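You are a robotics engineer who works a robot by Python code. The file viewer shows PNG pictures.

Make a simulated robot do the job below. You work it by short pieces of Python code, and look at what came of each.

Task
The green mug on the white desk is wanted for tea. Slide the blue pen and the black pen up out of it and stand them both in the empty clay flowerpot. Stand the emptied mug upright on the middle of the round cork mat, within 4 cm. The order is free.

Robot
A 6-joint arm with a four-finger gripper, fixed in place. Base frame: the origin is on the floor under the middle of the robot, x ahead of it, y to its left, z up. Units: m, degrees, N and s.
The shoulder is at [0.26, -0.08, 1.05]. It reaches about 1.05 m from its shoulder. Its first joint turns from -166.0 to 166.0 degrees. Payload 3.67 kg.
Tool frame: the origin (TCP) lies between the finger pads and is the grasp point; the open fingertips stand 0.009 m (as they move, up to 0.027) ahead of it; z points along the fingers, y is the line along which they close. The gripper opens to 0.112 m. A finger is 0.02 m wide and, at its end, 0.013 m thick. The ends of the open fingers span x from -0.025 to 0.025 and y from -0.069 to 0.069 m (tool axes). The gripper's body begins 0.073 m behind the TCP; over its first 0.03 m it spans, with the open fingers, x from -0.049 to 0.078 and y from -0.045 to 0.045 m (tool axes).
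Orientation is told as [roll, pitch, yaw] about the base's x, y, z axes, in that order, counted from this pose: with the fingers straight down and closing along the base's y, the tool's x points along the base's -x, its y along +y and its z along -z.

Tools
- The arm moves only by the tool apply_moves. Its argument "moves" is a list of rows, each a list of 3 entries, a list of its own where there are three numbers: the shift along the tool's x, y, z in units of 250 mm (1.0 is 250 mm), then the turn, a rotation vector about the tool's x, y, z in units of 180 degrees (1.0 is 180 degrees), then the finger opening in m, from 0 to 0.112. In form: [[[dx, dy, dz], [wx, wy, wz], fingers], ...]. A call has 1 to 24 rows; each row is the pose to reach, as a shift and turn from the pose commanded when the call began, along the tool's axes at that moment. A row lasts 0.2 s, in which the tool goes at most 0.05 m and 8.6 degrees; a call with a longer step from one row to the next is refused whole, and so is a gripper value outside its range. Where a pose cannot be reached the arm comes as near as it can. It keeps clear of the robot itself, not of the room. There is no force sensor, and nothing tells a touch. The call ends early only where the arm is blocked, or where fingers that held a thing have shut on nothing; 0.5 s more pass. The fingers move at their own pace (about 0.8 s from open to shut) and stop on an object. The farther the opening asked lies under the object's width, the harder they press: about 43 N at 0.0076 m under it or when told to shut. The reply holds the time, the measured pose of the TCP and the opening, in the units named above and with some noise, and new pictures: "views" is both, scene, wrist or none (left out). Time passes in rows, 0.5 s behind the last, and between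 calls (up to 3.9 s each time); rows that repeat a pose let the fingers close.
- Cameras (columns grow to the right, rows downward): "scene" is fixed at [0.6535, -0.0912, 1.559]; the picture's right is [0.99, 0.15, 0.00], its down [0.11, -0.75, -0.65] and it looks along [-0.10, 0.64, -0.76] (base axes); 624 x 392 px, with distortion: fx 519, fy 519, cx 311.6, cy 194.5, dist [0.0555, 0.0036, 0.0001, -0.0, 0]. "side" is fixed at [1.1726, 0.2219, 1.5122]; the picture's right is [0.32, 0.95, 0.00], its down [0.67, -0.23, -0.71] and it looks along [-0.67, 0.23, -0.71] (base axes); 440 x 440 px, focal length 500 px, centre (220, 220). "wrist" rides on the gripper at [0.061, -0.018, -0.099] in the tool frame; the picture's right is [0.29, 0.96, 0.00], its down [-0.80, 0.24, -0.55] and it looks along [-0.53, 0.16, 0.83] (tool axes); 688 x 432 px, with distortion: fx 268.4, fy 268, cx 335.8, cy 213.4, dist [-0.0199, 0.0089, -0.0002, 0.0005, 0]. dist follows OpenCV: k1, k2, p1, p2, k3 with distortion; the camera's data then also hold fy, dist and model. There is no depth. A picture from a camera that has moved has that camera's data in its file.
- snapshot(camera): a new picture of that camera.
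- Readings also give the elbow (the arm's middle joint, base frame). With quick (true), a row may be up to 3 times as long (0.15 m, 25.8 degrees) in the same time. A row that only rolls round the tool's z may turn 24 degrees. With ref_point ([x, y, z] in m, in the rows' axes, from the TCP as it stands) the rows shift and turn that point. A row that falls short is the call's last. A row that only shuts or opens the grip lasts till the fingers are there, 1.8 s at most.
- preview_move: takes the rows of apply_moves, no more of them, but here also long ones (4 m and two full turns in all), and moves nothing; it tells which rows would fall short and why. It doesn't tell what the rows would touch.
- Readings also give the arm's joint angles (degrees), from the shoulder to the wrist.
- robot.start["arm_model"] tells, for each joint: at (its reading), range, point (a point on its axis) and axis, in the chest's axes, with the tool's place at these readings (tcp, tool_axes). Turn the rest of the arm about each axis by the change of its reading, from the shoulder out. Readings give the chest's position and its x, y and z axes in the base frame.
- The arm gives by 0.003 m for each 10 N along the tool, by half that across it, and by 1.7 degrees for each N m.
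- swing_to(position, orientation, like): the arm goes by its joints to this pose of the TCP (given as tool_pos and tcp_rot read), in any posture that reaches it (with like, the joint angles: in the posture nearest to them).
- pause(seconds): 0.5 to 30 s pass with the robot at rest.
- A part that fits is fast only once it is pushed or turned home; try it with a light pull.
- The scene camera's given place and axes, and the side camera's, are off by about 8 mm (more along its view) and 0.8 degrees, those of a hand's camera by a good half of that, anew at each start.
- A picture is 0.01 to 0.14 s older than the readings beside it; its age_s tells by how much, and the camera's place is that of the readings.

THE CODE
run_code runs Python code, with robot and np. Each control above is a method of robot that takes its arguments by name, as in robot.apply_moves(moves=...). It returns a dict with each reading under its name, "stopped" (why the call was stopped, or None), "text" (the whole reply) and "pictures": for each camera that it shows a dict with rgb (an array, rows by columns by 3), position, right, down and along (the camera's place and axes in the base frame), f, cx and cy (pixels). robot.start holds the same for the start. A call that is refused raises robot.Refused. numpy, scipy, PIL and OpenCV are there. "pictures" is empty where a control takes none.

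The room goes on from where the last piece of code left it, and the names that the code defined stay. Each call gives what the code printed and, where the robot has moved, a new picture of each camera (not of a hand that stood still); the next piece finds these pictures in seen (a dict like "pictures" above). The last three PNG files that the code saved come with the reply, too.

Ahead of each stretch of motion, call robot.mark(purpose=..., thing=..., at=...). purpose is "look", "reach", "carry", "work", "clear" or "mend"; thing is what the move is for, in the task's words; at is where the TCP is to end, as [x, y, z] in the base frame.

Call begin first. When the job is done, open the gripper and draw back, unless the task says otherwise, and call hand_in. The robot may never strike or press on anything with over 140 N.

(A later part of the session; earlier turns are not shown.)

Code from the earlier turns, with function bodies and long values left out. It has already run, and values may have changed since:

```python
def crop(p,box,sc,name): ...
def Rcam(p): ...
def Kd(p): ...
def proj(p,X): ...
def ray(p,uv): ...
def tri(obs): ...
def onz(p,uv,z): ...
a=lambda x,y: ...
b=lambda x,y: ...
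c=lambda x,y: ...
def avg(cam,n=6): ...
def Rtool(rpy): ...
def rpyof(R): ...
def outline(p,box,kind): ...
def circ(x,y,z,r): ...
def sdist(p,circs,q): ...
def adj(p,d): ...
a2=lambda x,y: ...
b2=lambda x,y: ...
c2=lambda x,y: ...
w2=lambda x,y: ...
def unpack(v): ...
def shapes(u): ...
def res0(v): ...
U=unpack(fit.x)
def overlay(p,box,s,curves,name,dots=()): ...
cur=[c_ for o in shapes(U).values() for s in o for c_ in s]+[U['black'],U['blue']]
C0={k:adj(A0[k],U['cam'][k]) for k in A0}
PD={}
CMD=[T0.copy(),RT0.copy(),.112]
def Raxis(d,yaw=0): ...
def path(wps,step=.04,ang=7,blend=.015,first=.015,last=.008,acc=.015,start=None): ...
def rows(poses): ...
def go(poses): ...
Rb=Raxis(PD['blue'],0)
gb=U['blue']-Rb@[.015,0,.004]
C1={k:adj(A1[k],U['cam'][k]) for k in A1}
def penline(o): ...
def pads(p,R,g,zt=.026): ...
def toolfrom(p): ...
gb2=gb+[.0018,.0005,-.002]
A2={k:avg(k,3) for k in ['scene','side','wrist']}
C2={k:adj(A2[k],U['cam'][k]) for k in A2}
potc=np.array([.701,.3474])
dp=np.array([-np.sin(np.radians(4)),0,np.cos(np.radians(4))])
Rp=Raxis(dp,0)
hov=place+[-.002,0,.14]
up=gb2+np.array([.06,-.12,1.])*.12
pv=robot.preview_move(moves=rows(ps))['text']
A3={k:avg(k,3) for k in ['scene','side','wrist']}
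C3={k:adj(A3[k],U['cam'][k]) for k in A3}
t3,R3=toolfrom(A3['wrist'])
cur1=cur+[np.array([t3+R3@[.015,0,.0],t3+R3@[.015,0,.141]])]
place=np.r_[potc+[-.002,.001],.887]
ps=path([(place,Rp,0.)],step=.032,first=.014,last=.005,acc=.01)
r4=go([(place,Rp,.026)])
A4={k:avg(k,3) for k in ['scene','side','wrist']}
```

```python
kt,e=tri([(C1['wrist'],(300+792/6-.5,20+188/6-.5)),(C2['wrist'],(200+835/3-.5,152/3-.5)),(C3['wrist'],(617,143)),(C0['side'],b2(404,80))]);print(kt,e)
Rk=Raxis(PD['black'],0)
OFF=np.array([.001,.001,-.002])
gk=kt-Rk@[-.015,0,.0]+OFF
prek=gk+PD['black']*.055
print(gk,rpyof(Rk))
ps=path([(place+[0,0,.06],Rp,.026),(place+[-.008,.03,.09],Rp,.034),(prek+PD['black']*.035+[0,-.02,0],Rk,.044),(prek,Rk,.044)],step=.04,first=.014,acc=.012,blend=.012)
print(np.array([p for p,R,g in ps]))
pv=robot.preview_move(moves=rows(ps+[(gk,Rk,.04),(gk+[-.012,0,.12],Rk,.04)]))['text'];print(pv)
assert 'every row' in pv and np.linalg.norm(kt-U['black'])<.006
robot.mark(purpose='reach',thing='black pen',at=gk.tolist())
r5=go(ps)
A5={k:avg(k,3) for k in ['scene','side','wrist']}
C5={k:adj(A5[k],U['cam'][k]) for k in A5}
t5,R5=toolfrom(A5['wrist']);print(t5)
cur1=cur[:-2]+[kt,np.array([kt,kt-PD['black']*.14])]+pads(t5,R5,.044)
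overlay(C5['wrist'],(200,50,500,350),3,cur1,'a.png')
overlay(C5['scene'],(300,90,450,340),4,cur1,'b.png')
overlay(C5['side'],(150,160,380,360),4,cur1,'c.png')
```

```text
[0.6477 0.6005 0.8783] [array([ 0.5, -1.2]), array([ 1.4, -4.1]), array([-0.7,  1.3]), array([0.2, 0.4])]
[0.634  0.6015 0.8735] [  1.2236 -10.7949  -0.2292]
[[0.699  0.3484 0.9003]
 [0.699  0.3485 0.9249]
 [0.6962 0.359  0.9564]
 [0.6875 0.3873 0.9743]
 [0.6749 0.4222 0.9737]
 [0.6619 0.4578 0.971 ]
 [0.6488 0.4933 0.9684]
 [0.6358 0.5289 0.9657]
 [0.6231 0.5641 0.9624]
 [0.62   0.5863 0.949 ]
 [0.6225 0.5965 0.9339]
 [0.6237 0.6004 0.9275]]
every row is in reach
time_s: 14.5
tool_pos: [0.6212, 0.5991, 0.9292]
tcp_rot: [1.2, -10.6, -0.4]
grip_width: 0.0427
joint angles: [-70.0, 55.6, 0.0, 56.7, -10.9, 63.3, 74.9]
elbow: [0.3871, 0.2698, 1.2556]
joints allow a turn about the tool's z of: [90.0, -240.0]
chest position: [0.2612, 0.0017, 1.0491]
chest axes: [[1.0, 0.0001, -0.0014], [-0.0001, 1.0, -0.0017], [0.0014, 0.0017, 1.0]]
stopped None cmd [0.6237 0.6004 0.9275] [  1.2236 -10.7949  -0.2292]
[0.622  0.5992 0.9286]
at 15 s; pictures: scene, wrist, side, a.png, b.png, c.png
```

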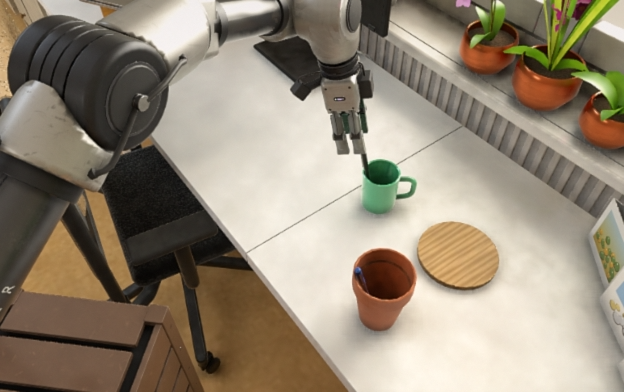

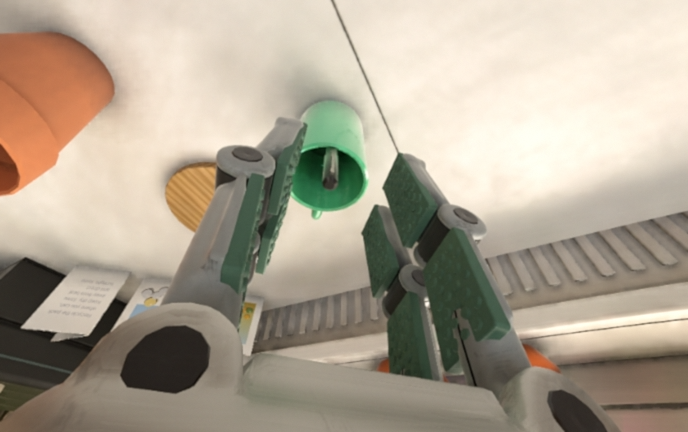

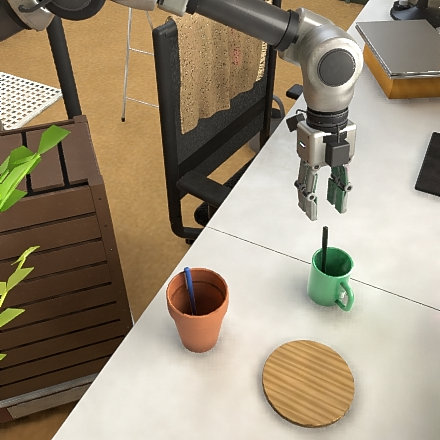

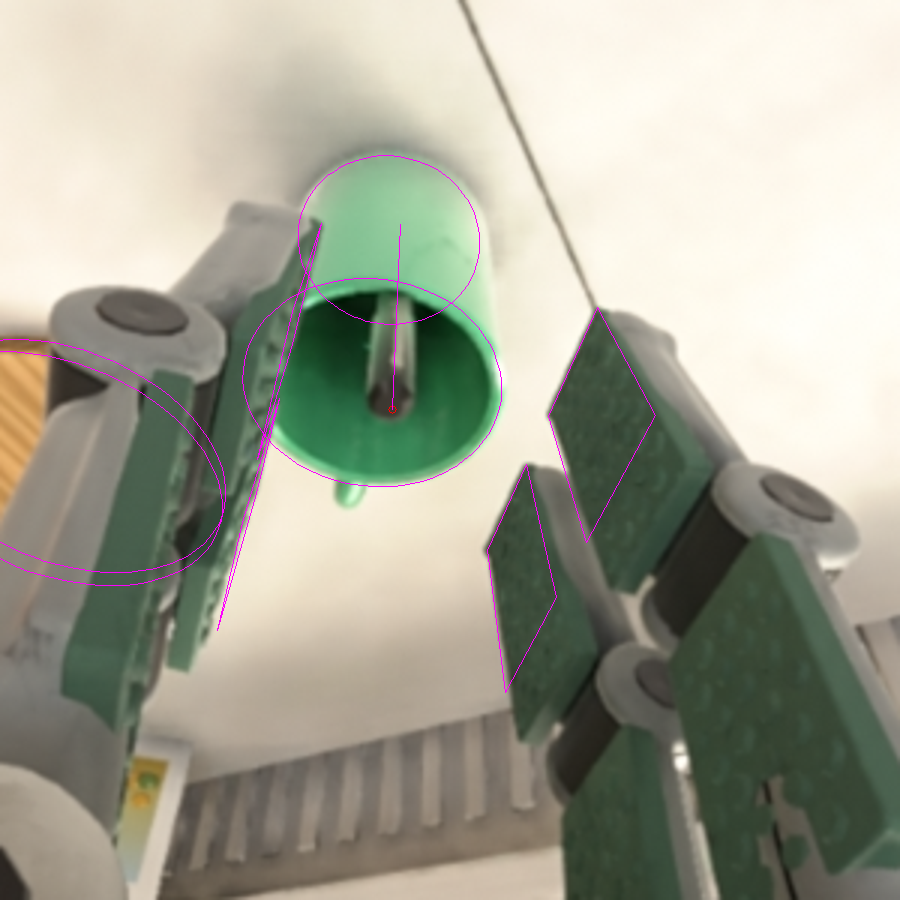

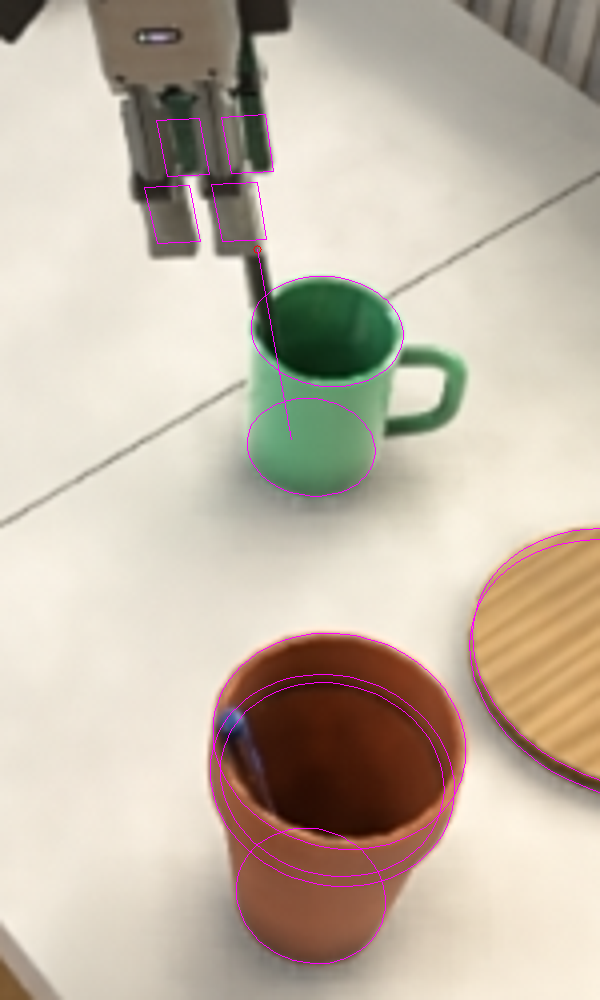

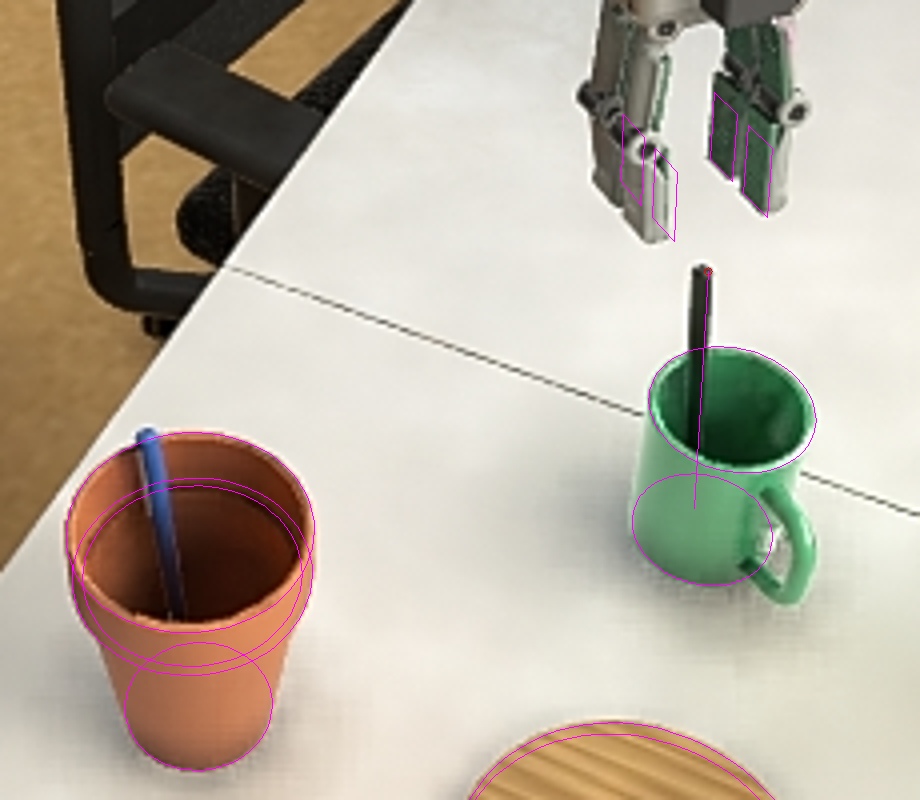

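```python
gk2=gk+PD['black']*.002+[0,-.0003,0]
robot.mark(purpose='reach',thing='black pen',at=gk2.tolist())
ps=path([(gk2,Rk,.036)],step=.025,first=.012,last=.008,acc=.01)
r6=go(ps+[(gk2,Rk,0.)])
A6={k:avg(k,3) for k in ['scene','side','wrist']}
C6={k:adj(A6[k],U['cam'][k]) for k in A6}
t6,R6=toolfrom(A6['wrist']);print(t6)
print('blue top',tri([(C5['scene'],(300+231/4-.5,90+717/4-.5)),(C5['side'],(150+147/4-.5,160+434/4-.5))]))
cur1=cur[:-2]+[np.array([t6+R6@[-.015,0,.0],t6+R6@[-.015,0,.141]])]
overlay(C6['wrist'],(240,80,440,300),4,cur1,'a.png')
overlay(C6['scene'],(300,90,450,230),6,cur1,'b.png')
overlay(C6['side'],(260,170,400,320),6,cur1,'c.png')
```

```text
time_s: 16.4
tool_pos: [0.6321, 0.6001, 0.878]
tcp_rot: [1.1, -10.9, -0.4]
grip_width: 0.0105
joint angles: [-69.4, 59.4, 0.0, 57.0, -11.6, 59.2, 75.3]
elbow: [0.3966, 0.2839, 1.2288]
joints allow a turn about the tool's z of: [90.0, -240.0]
chest position: [0.2613, 0.0016, 1.0491]
chest axes: [[1.0, 0.0, -0.0014], [0.0, 1.0, -0.0016], [0.0014, 0.0016, 1.0]]
stopped None cmd [0.6336 0.6012 0.8755] [  1.2236 -10.7949  -0.2292]
[0.6344 0.5997 0.8787]
blue top (array([0.6574, 0.3427, 0.8774]), [array([0. , 0.1]), array([ 0.1, -0.1])])
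at 16 s; pictures: scene, wrist, side, a.png, b.png, c.png
```

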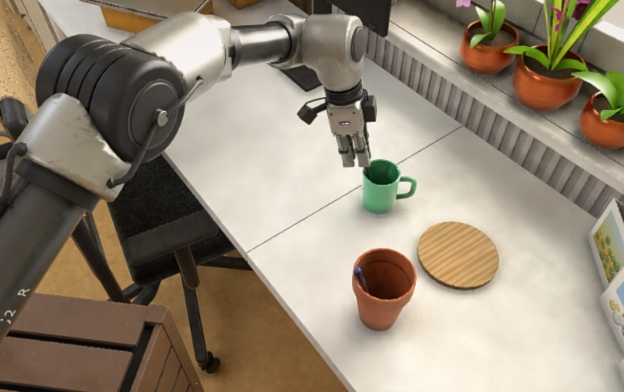

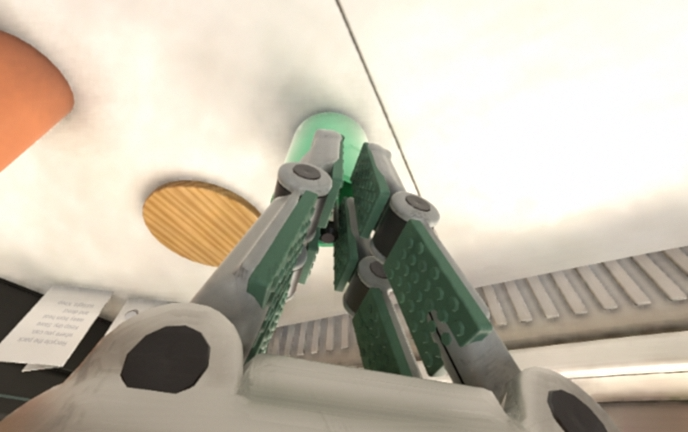

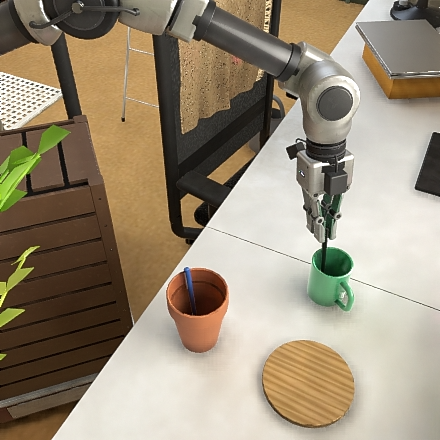

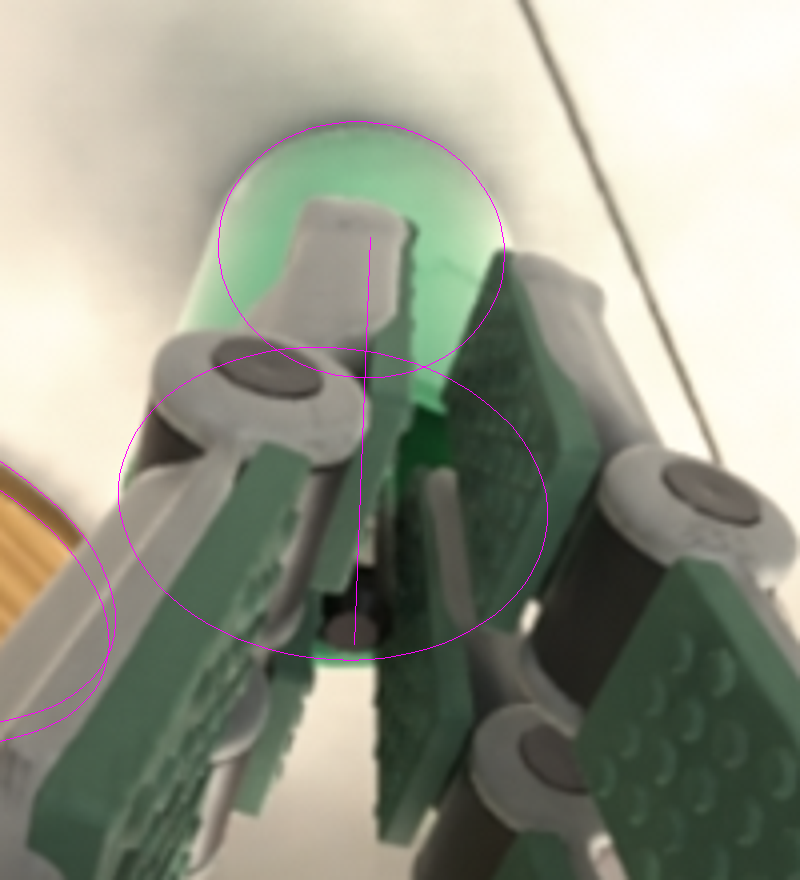

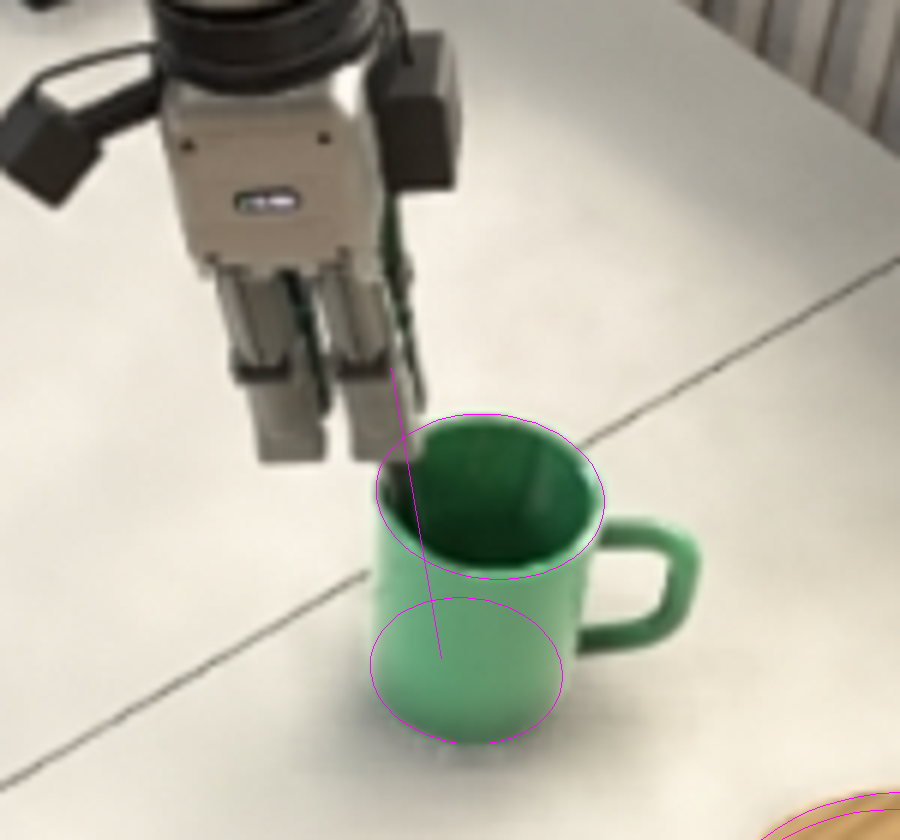

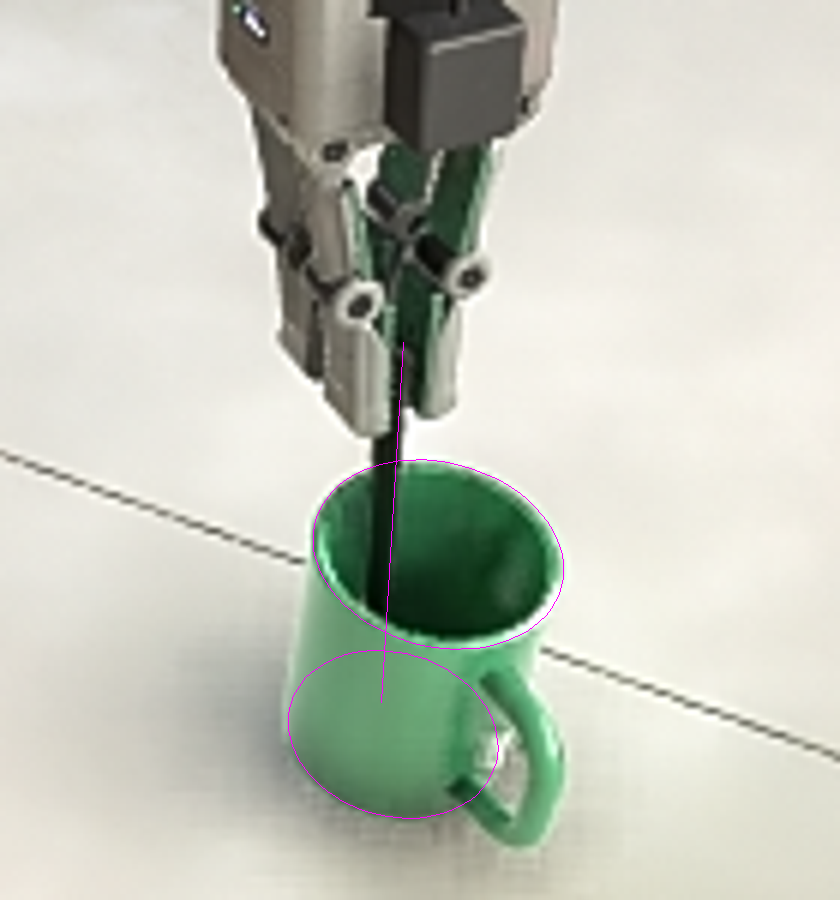

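```python
dq=np.array([np.sin(np.radians(4)),0,np.cos(np.radians(4))]);Rq=Raxis(dq,0)
place2=np.array([.7045,.3488,.886])
hov=place2+[.002,0,.142]
up=gk2+np.array([-.12,-.01,1.])*.12
ps=path([(up,Rk,0.),(up+[.008,-.04,.048],Rk,0.),(hov+[-.006,.02,.02],Rq,0.),(hov,Rq,0.)],step=.038,first=.01,acc=.01,blend=.012)
print(len(ps));print(np.array([p+R@[-.015,0,.141] for p,R,g in ps]))
pv=robot.preview_move(moves=rows(ps))['text'];print(pv)
assert 'every row' in pv
robot.mark(purpose='carry',thing='black pen',at=place2.tolist())
r7=go(ps)
A7={k:avg(k,3) for k in ['scene','side','wrist']}
C7={k:adj(A7[k],U['cam'][k]) for k in A7}
t7,R7=toolfrom(A7['wrist']);print(t7)
cur1=cur[:-2]+[np.array([t7+R7@[-.015,0,.0],t7+R7@[-.015,0,.141]])]
overlay(C7['wrist'],(200,0,640,300),2,cur1,'a.png')
overlay(C7['scene'],(320,150,480,340),5,cur1,'b.png')
overlay(C7['side'],(120,150,280,360),5,cur1,'c.png')
```

```text
14
[[0.6736 0.6039 0.7497]
 [0.6712 0.6037 0.7696]
 [0.6676 0.6035 0.7993]
 [0.6631 0.603  0.837 ]
 [0.6625 0.5927 0.871 ]
 [0.6672 0.5685 0.8983]
 [0.6736 0.5364 0.907 ]
 [0.6805 0.5004 0.9063]
 [0.6875 0.4645 0.9059]
 [0.6943 0.4285 0.9058]
 [0.7011 0.3925 0.906 ]
 [0.7064 0.368  0.9008]
 [0.71   0.3543 0.8918]
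 [0.7116 0.3488 0.8863]]
every row is in reach
time_s: 18.0
tool_pos: [0.6311, 0.556, 1.0367]
tcp_rot: [1.4, -10.2, -0.3]
grip_width: 0.0002
joint angles: [-68.1, 45.1, 0.0, 60.1, -9.6, 69.8, 71.3]
elbow: [0.384, 0.2245, 1.3223]
joints allow a turn about the tool's z of: [100.0, -240.0]
chest position: [0.2613, 0.0012, 1.0491]
chest axes: [[1.0, 0.0005, -0.0014], [-0.0005, 1.0, -0.0011], [0.0014, 0.0011, 1.0]]
stopped in row 7: the held thing left the tool; the commanded pose is now the measured one
stopped stopped in row 7: the held thing left the tool; the commanded pose is now the measured one cmd [0.7065 0.3488 1.028 ] [0. 4. 0.]
[0.6307 0.5556 1.0402]
at 18 s; pictures: scene, wrist, side, a.png, b.png, c.png
```

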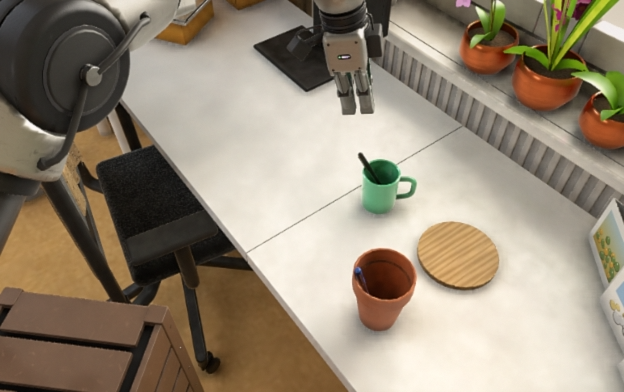

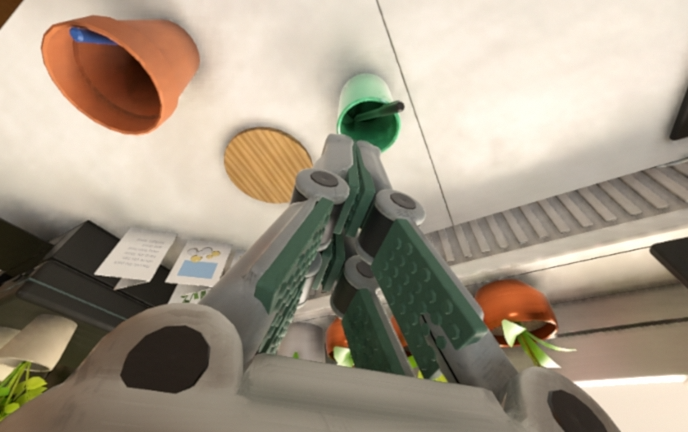

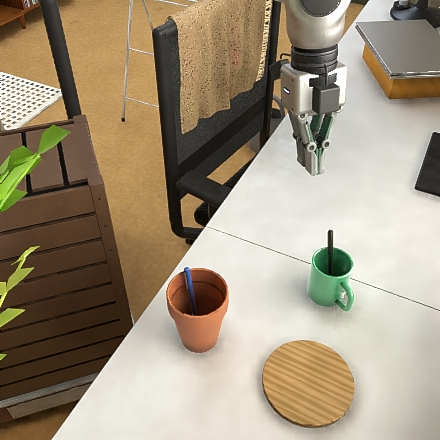

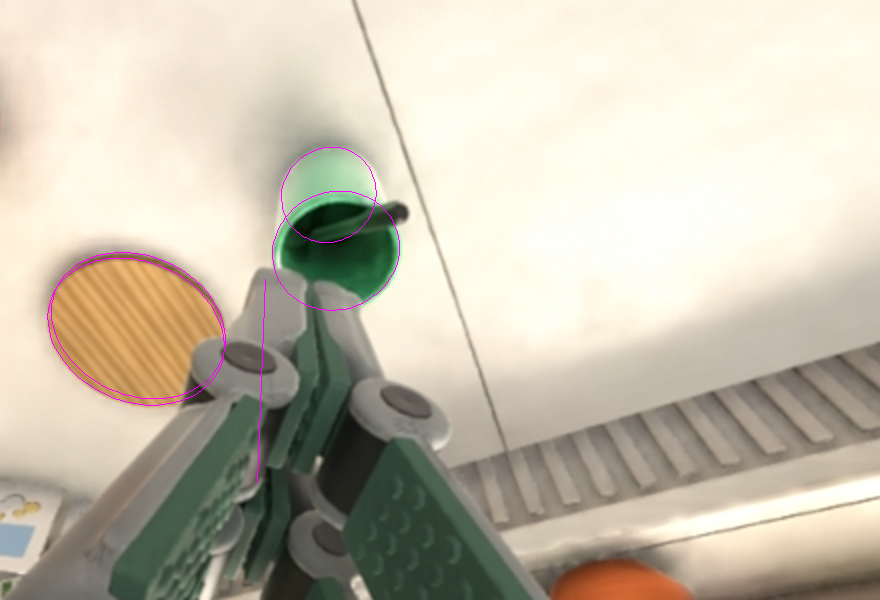

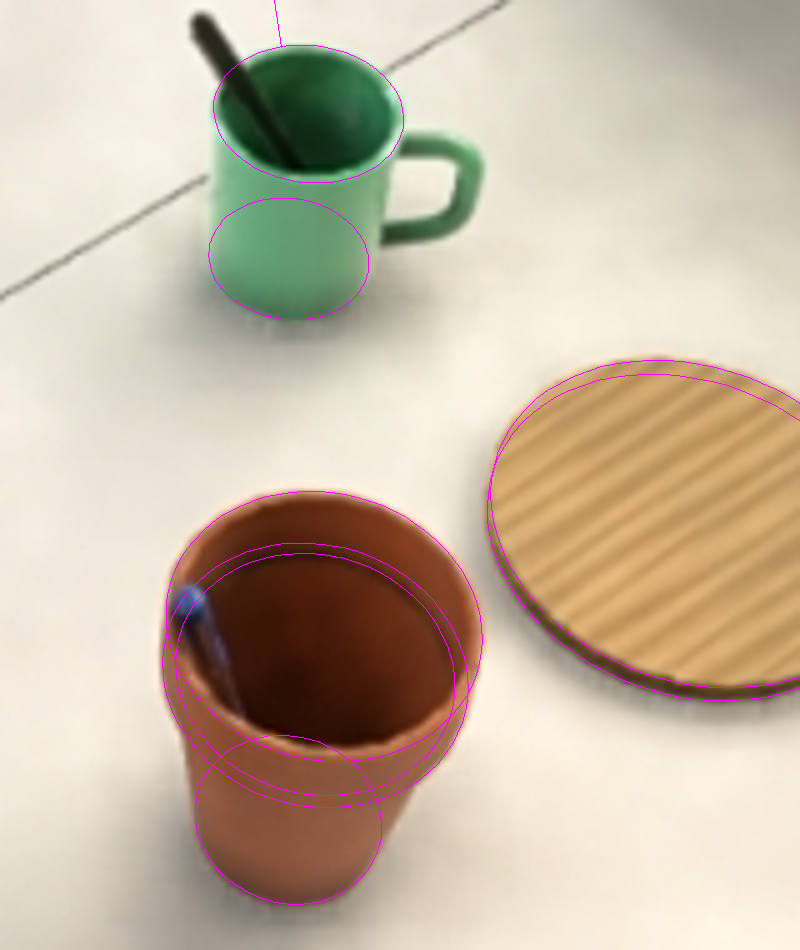

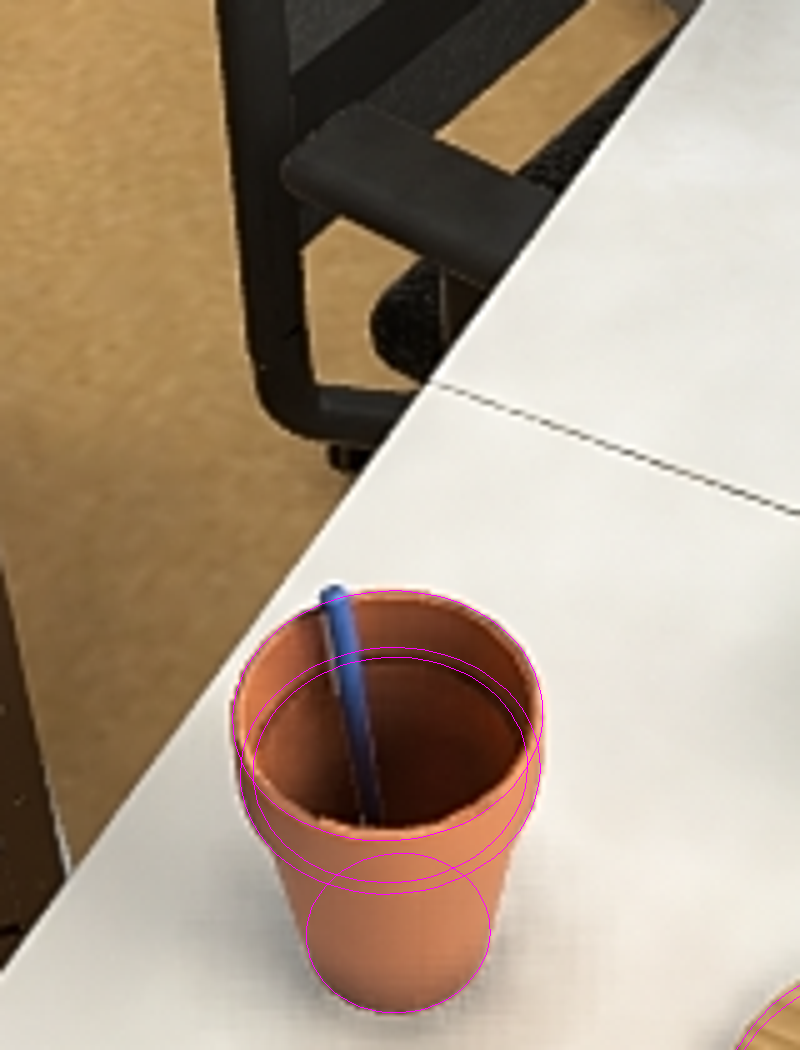

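```python
CMD[:]=[np.array(r7['tool_pos']),Rtool(r7['tcp_rot']),0.]
A8={k:avg(k,5) for k in ['scene','side','wrist']}
C8={k:adj(A8[k],U['cam'][k]) for k in A8}
t8,R8=toolfrom(A8['wrist']);print(t8,rpyof(R8))
crop(A8['scene'],(350,140,430,220),12,'a.png')
crop(A8['side'],(290,220,380,320),11,'b.png')
crop(A8['wrist'],(330,65,420,160),11,'c.png')
```

```text
[0.6307 0.5556 1.0402] [  1.3783 -10.1265  -0.2326]
at 18 s; pictures: a.png, b.png, c.png
```

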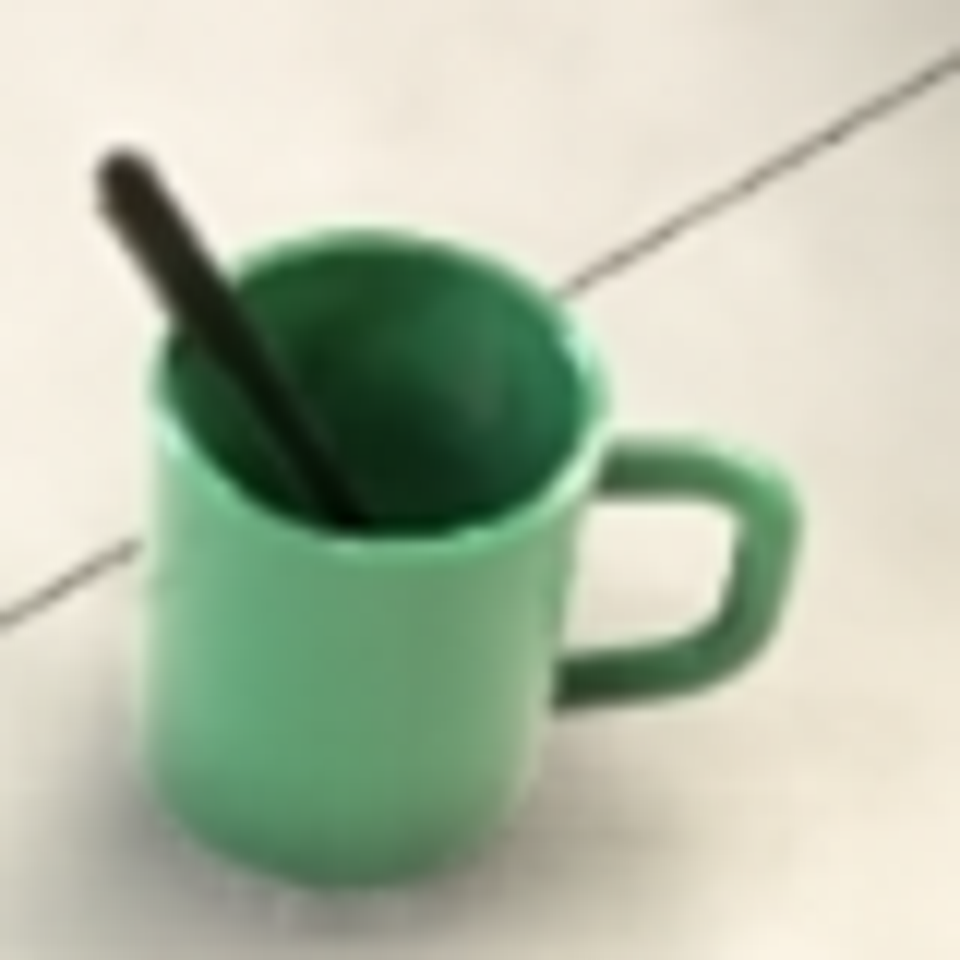

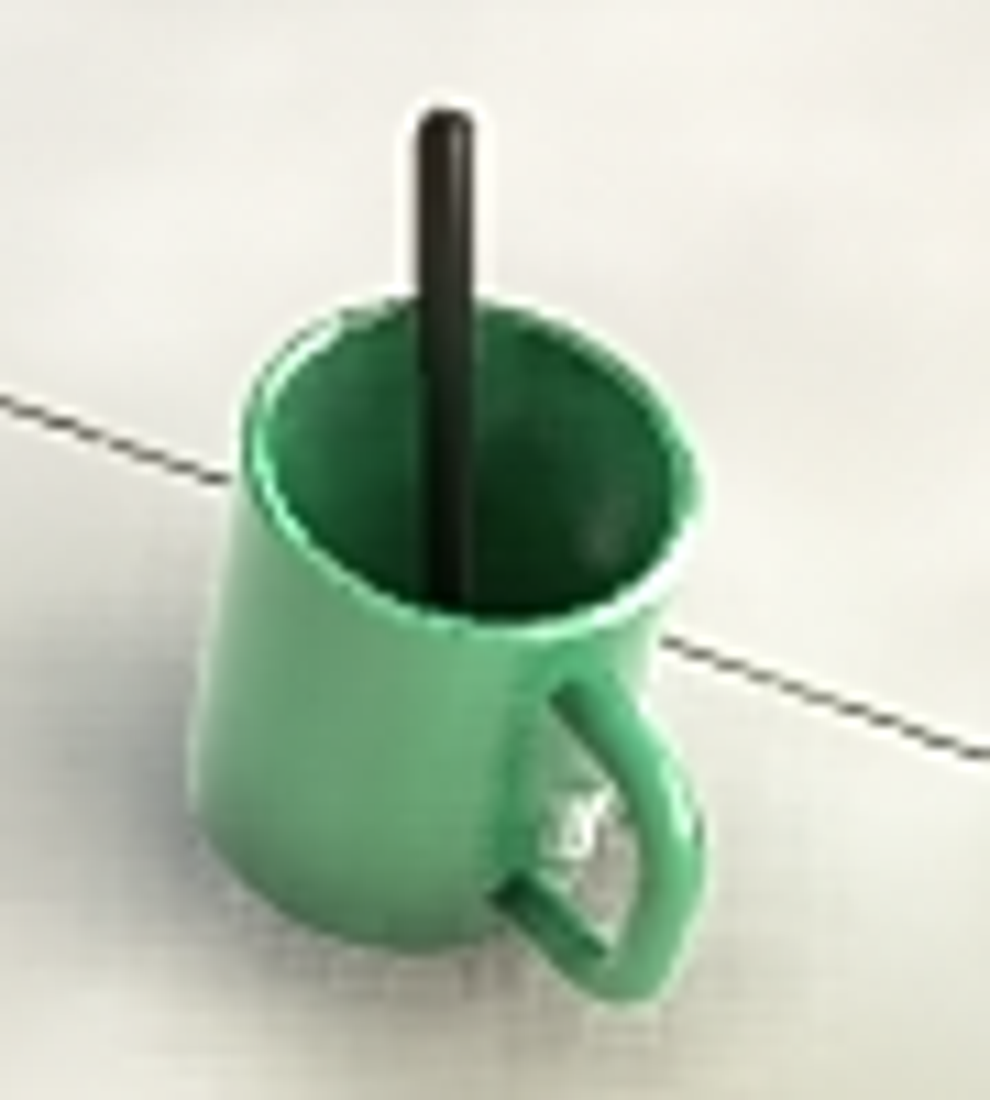

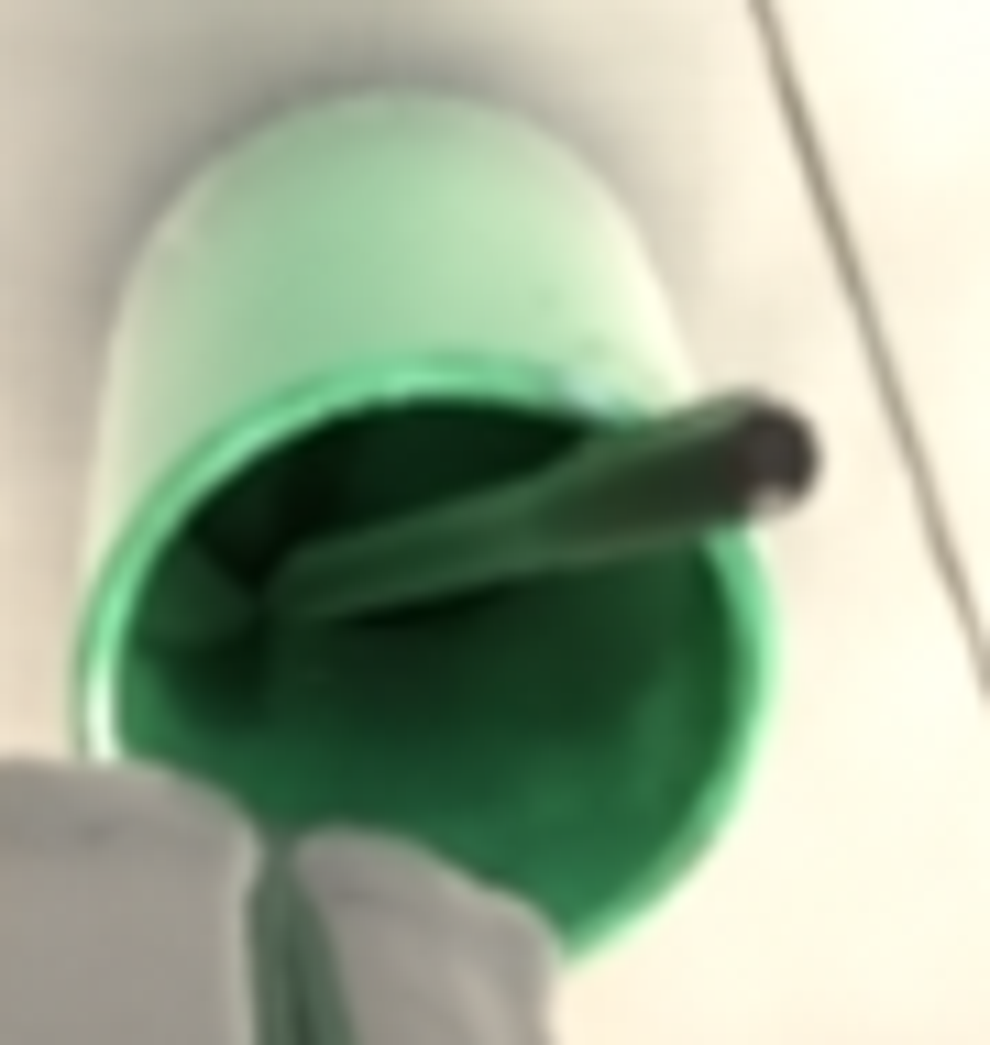

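```python
c3=lambda x,y:(330+x/11-.5,65+y/11-.5)
L8={'scene':[a2(120,167),a2(345,520)],'side':[b2(445,118),b2(448,590)],'wrist':[c3(778,450),c3(290,592)]}
kt2,e=tri([(C8[k],L8[k][0]) for k in L8]);print(kt2,e)
print(tri([(C8[k],L8[k][0]) for k in ('scene','side')]))
N=[np.cross(ray(C8[k],u),ray(C8[k],v)) for k,(u,v) in L8.items()];N=np.array([n/np.linalg.norm(n) for n in N])
_,s,vt=np.linalg.svd(N);dk=vt[-1]*np.sign(vt[-1][2])
print(dk,s,np.degrees(np.arccos(dk[2])),np.degrees(np.arctan2(dk[1],dk[0])),'tip',kt2-dk*.139,'rim',kt2-dk*(kt2[2]-.8265)/dk[2],(kt2[2]-.8265)/dk[2])
```

```text
[0.6396 0.6165 0.8574] [array([ 0. , -0.2]), array([ 0.5, -0. ]), array([-1. , -0.9])]
(array([0.6396, 0.6153, 0.8578]), [array([0., 0.]), array([ 0., -0.])])
[-0.533   0.1237  0.837 ] [1.6685 0.4647 0.0052] 33.17371286132703 166.93652341720437 tip [0.7137 0.5993 0.741 ] rim [0.6592 0.6119 0.8265] 0.036857437260657065
at 18 s; pictures: none, as the robot has not moved
```

```python
kt2=np.array([.6396,.616,.8576])
Rk2=Raxis(dk,-13)
g3=kt2-Rk2@[.015,0,0]+OFF
pre3=g3+dk*.05
print(g3,pre3,rpyof(Rk2))
ps=path([(pre3+dk*.025+[.004,-.004,.008],Rk2,.044),(pre3,Rk2,.044)],step=.035,first=.014,acc=.012,blend=.012)
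pv=robot.preview_move(moves=rows(ps+[(g3,Rk2,.04)]))['text'];print(pv,len(ps))
assert 'every row' in pv
robot.mark(purpose='mend',thing='black pen',at=g3.tolist())
r9=go(ps)
A9={k:avg(k,3) for k in ['scene','side','wrist']}
C9={k:adj(A9[k],U['cam'][k]) for k in A9}
t9,R9=toolfrom(A9['wrist']);print(t9,'top in tool',R9.T@(kt2-t9))
cur1=cur[:-2]+[kt2,np.array([kt2,kt2-dk*.139])]+pads(t9,R9,.044)
overlay(C9['wrist'],(260,60,460,280),5,cur1,'a.png')
overlay(C9['scene'],(290,90,430,230),6,cur1,'b.png')
overlay(C9['side'],(270,160,390,320),6,cur1,'c.png')
```

```text
[0.6528 0.6142 0.8638] [0.6262 0.6204 0.9057] [ -0.0496 -33.1737 -12.9729]
every row is in reach 7
time_s: 20.0
tool_pos: [0.6253, 0.6194, 0.9066]
tcp_rot: [-0.1, -33.3, -12.9]
grip_width: 0.044
joint angles: [-76.1, 62.1, 0.0, 56.2, -37.0, 66.1, 105.9]
elbow: [0.3537, 0.3023, 1.2115]
joints allow a turn about the tool's z of: [60.0, -270.0]
chest position: [0.2612, 0.0018, 1.0491]
chest axes: [[1.0, 0.0001, -0.0013], [-0.0001, 1.0, -0.0017], [0.0013, 0.0017, 1.0]]
stopped None cmd [0.6262 0.6204 0.9057] [ -0.0496 -33.1737 -12.9729]
[0.6252 0.6192 0.9069] top in tool [0.0147 0.0002 0.0493]
at 20 s; pictures: scene, wrist, side, a.png, b.png, c.png
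```

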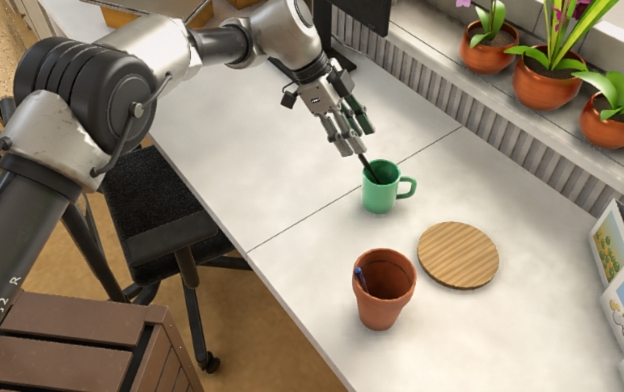

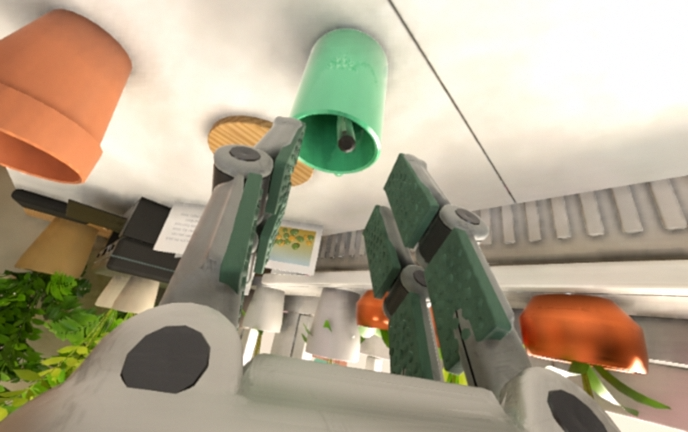

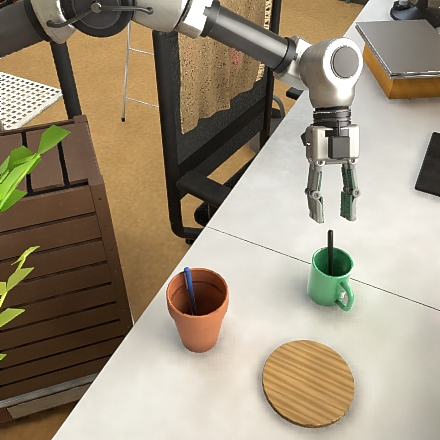

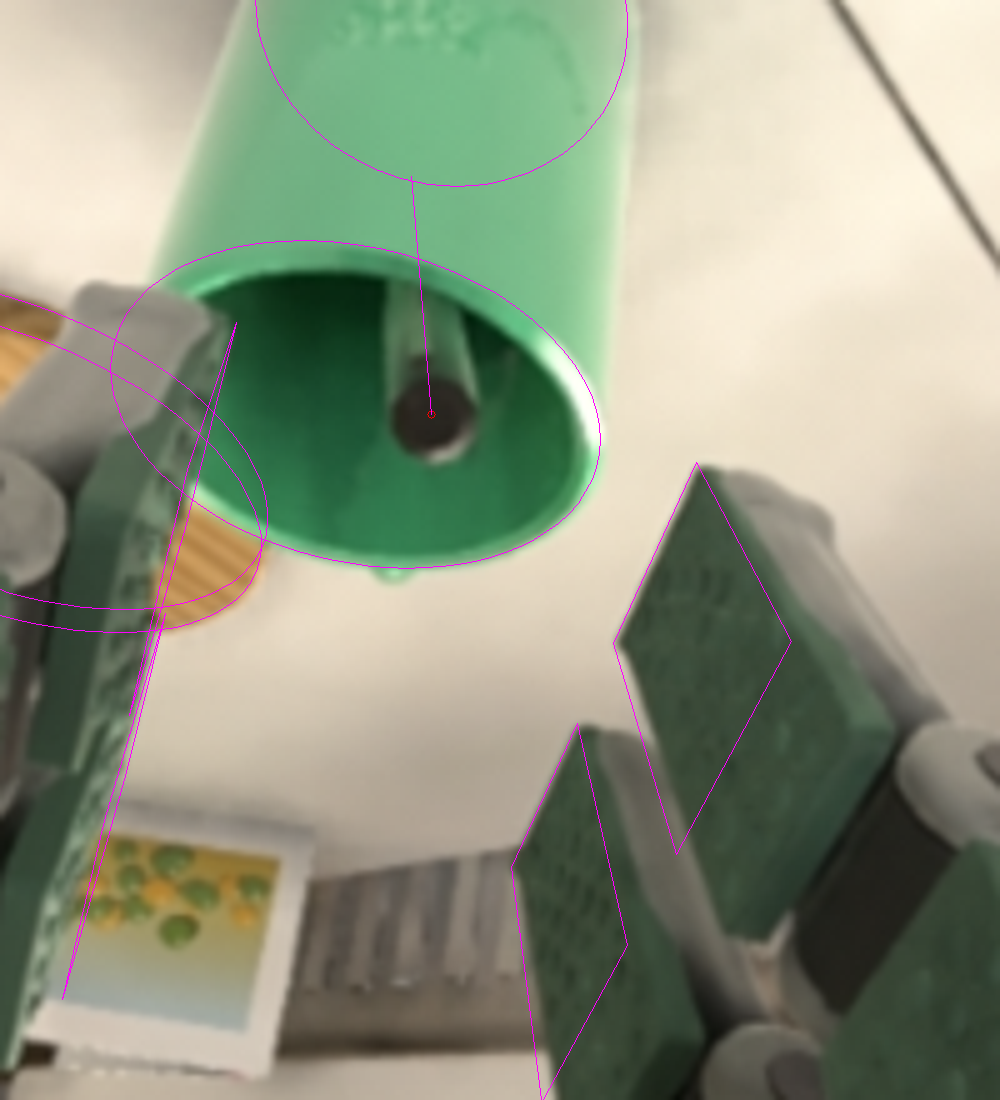

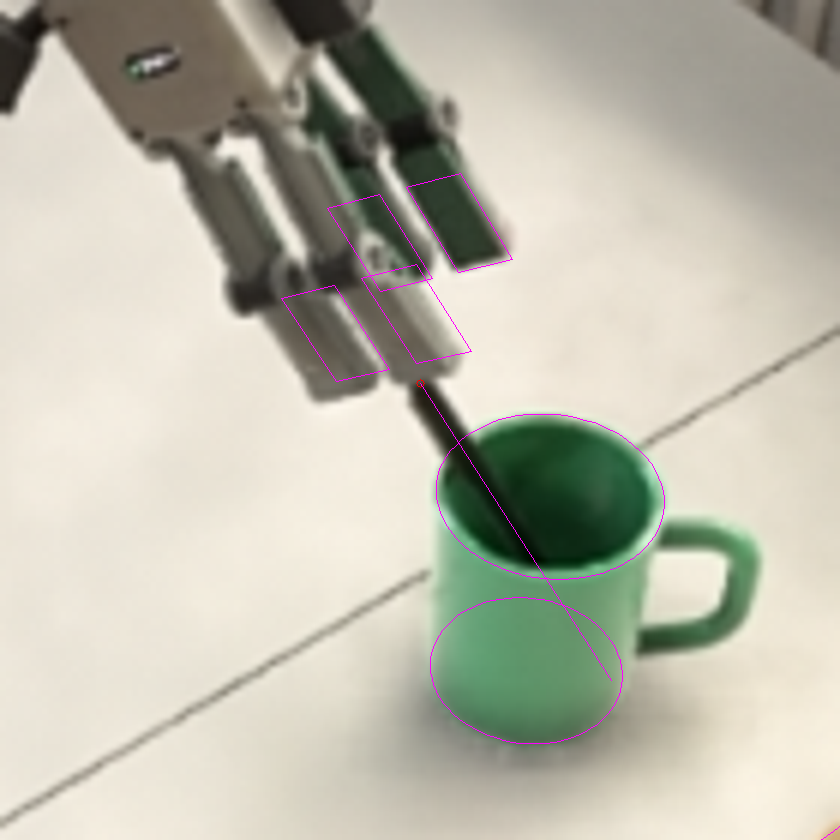

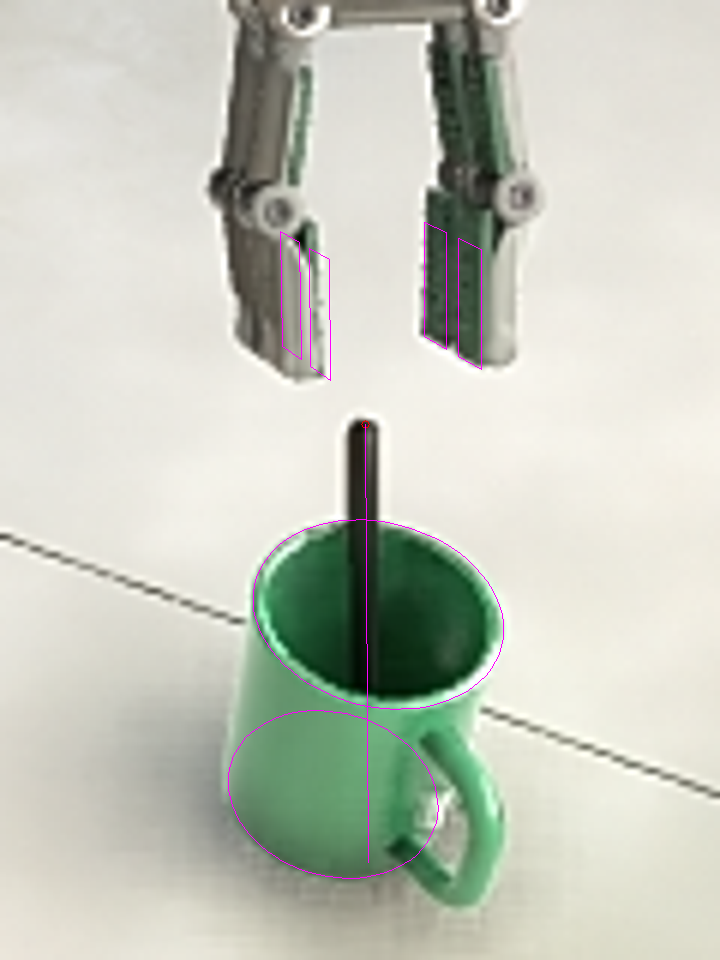

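```python
robot.mark(purpose='mend',thing='black pen',at=g3.tolist())
ps=path([(g3,Rk2,.036)],step=.022,first=.012,last=.006,acc=.008)
r10=go(ps+[(g3,Rk2,0.)])
A10={k:avg(k,3) for k in ['scene','side','wrist']}
C10={k:adj(A10[k],U['cam'][k]) for k in A10}
t10,R10=toolfrom(A10['wrist']);print(t10)
cur1=cur[:-2]+[np.array([t10+R10@[.015,0,.0],t10+R10@[.015,0,.139]])]
overlay(C10['wrist'],(260,60,460,280),5,cur1,'a.png')
overlay(C10['scene'],(290,90,430,230),6,cur1,'b.png')
overlay(C10['side'],(270,160,390,320),6,cur1,'c.png')
```

```text
time_s: 22.1
tool_pos: [0.6511, 0.6142, 0.8647]
tcp_rot: [0.1, -33.0, -13.1]
grip_width: 0.0101
joint angles: [-73.9, 65.2, 0.0, 56.2, -37.9, 62.3, 106.3]
elbow: [0.3697, 0.3085, 1.1908]
joints allow a turn about the tool's z of: [60.0, -270.0]
chest position: [0.2612, 0.0017, 1.0491]
chest axes: [[1.0, 0.0, -0.0013], [0.0, 1.0, -0.0018], [0.0013, 0.0018, 1.0]]
stopped None cmd [0.6528 0.6142 0.8638] [ -0.0496 -33.1737 -12.9729]
[0.6523 0.6122 0.8655]
at 22 s; pictures: scene, wrist, side, a.png, b.png, c.png
```

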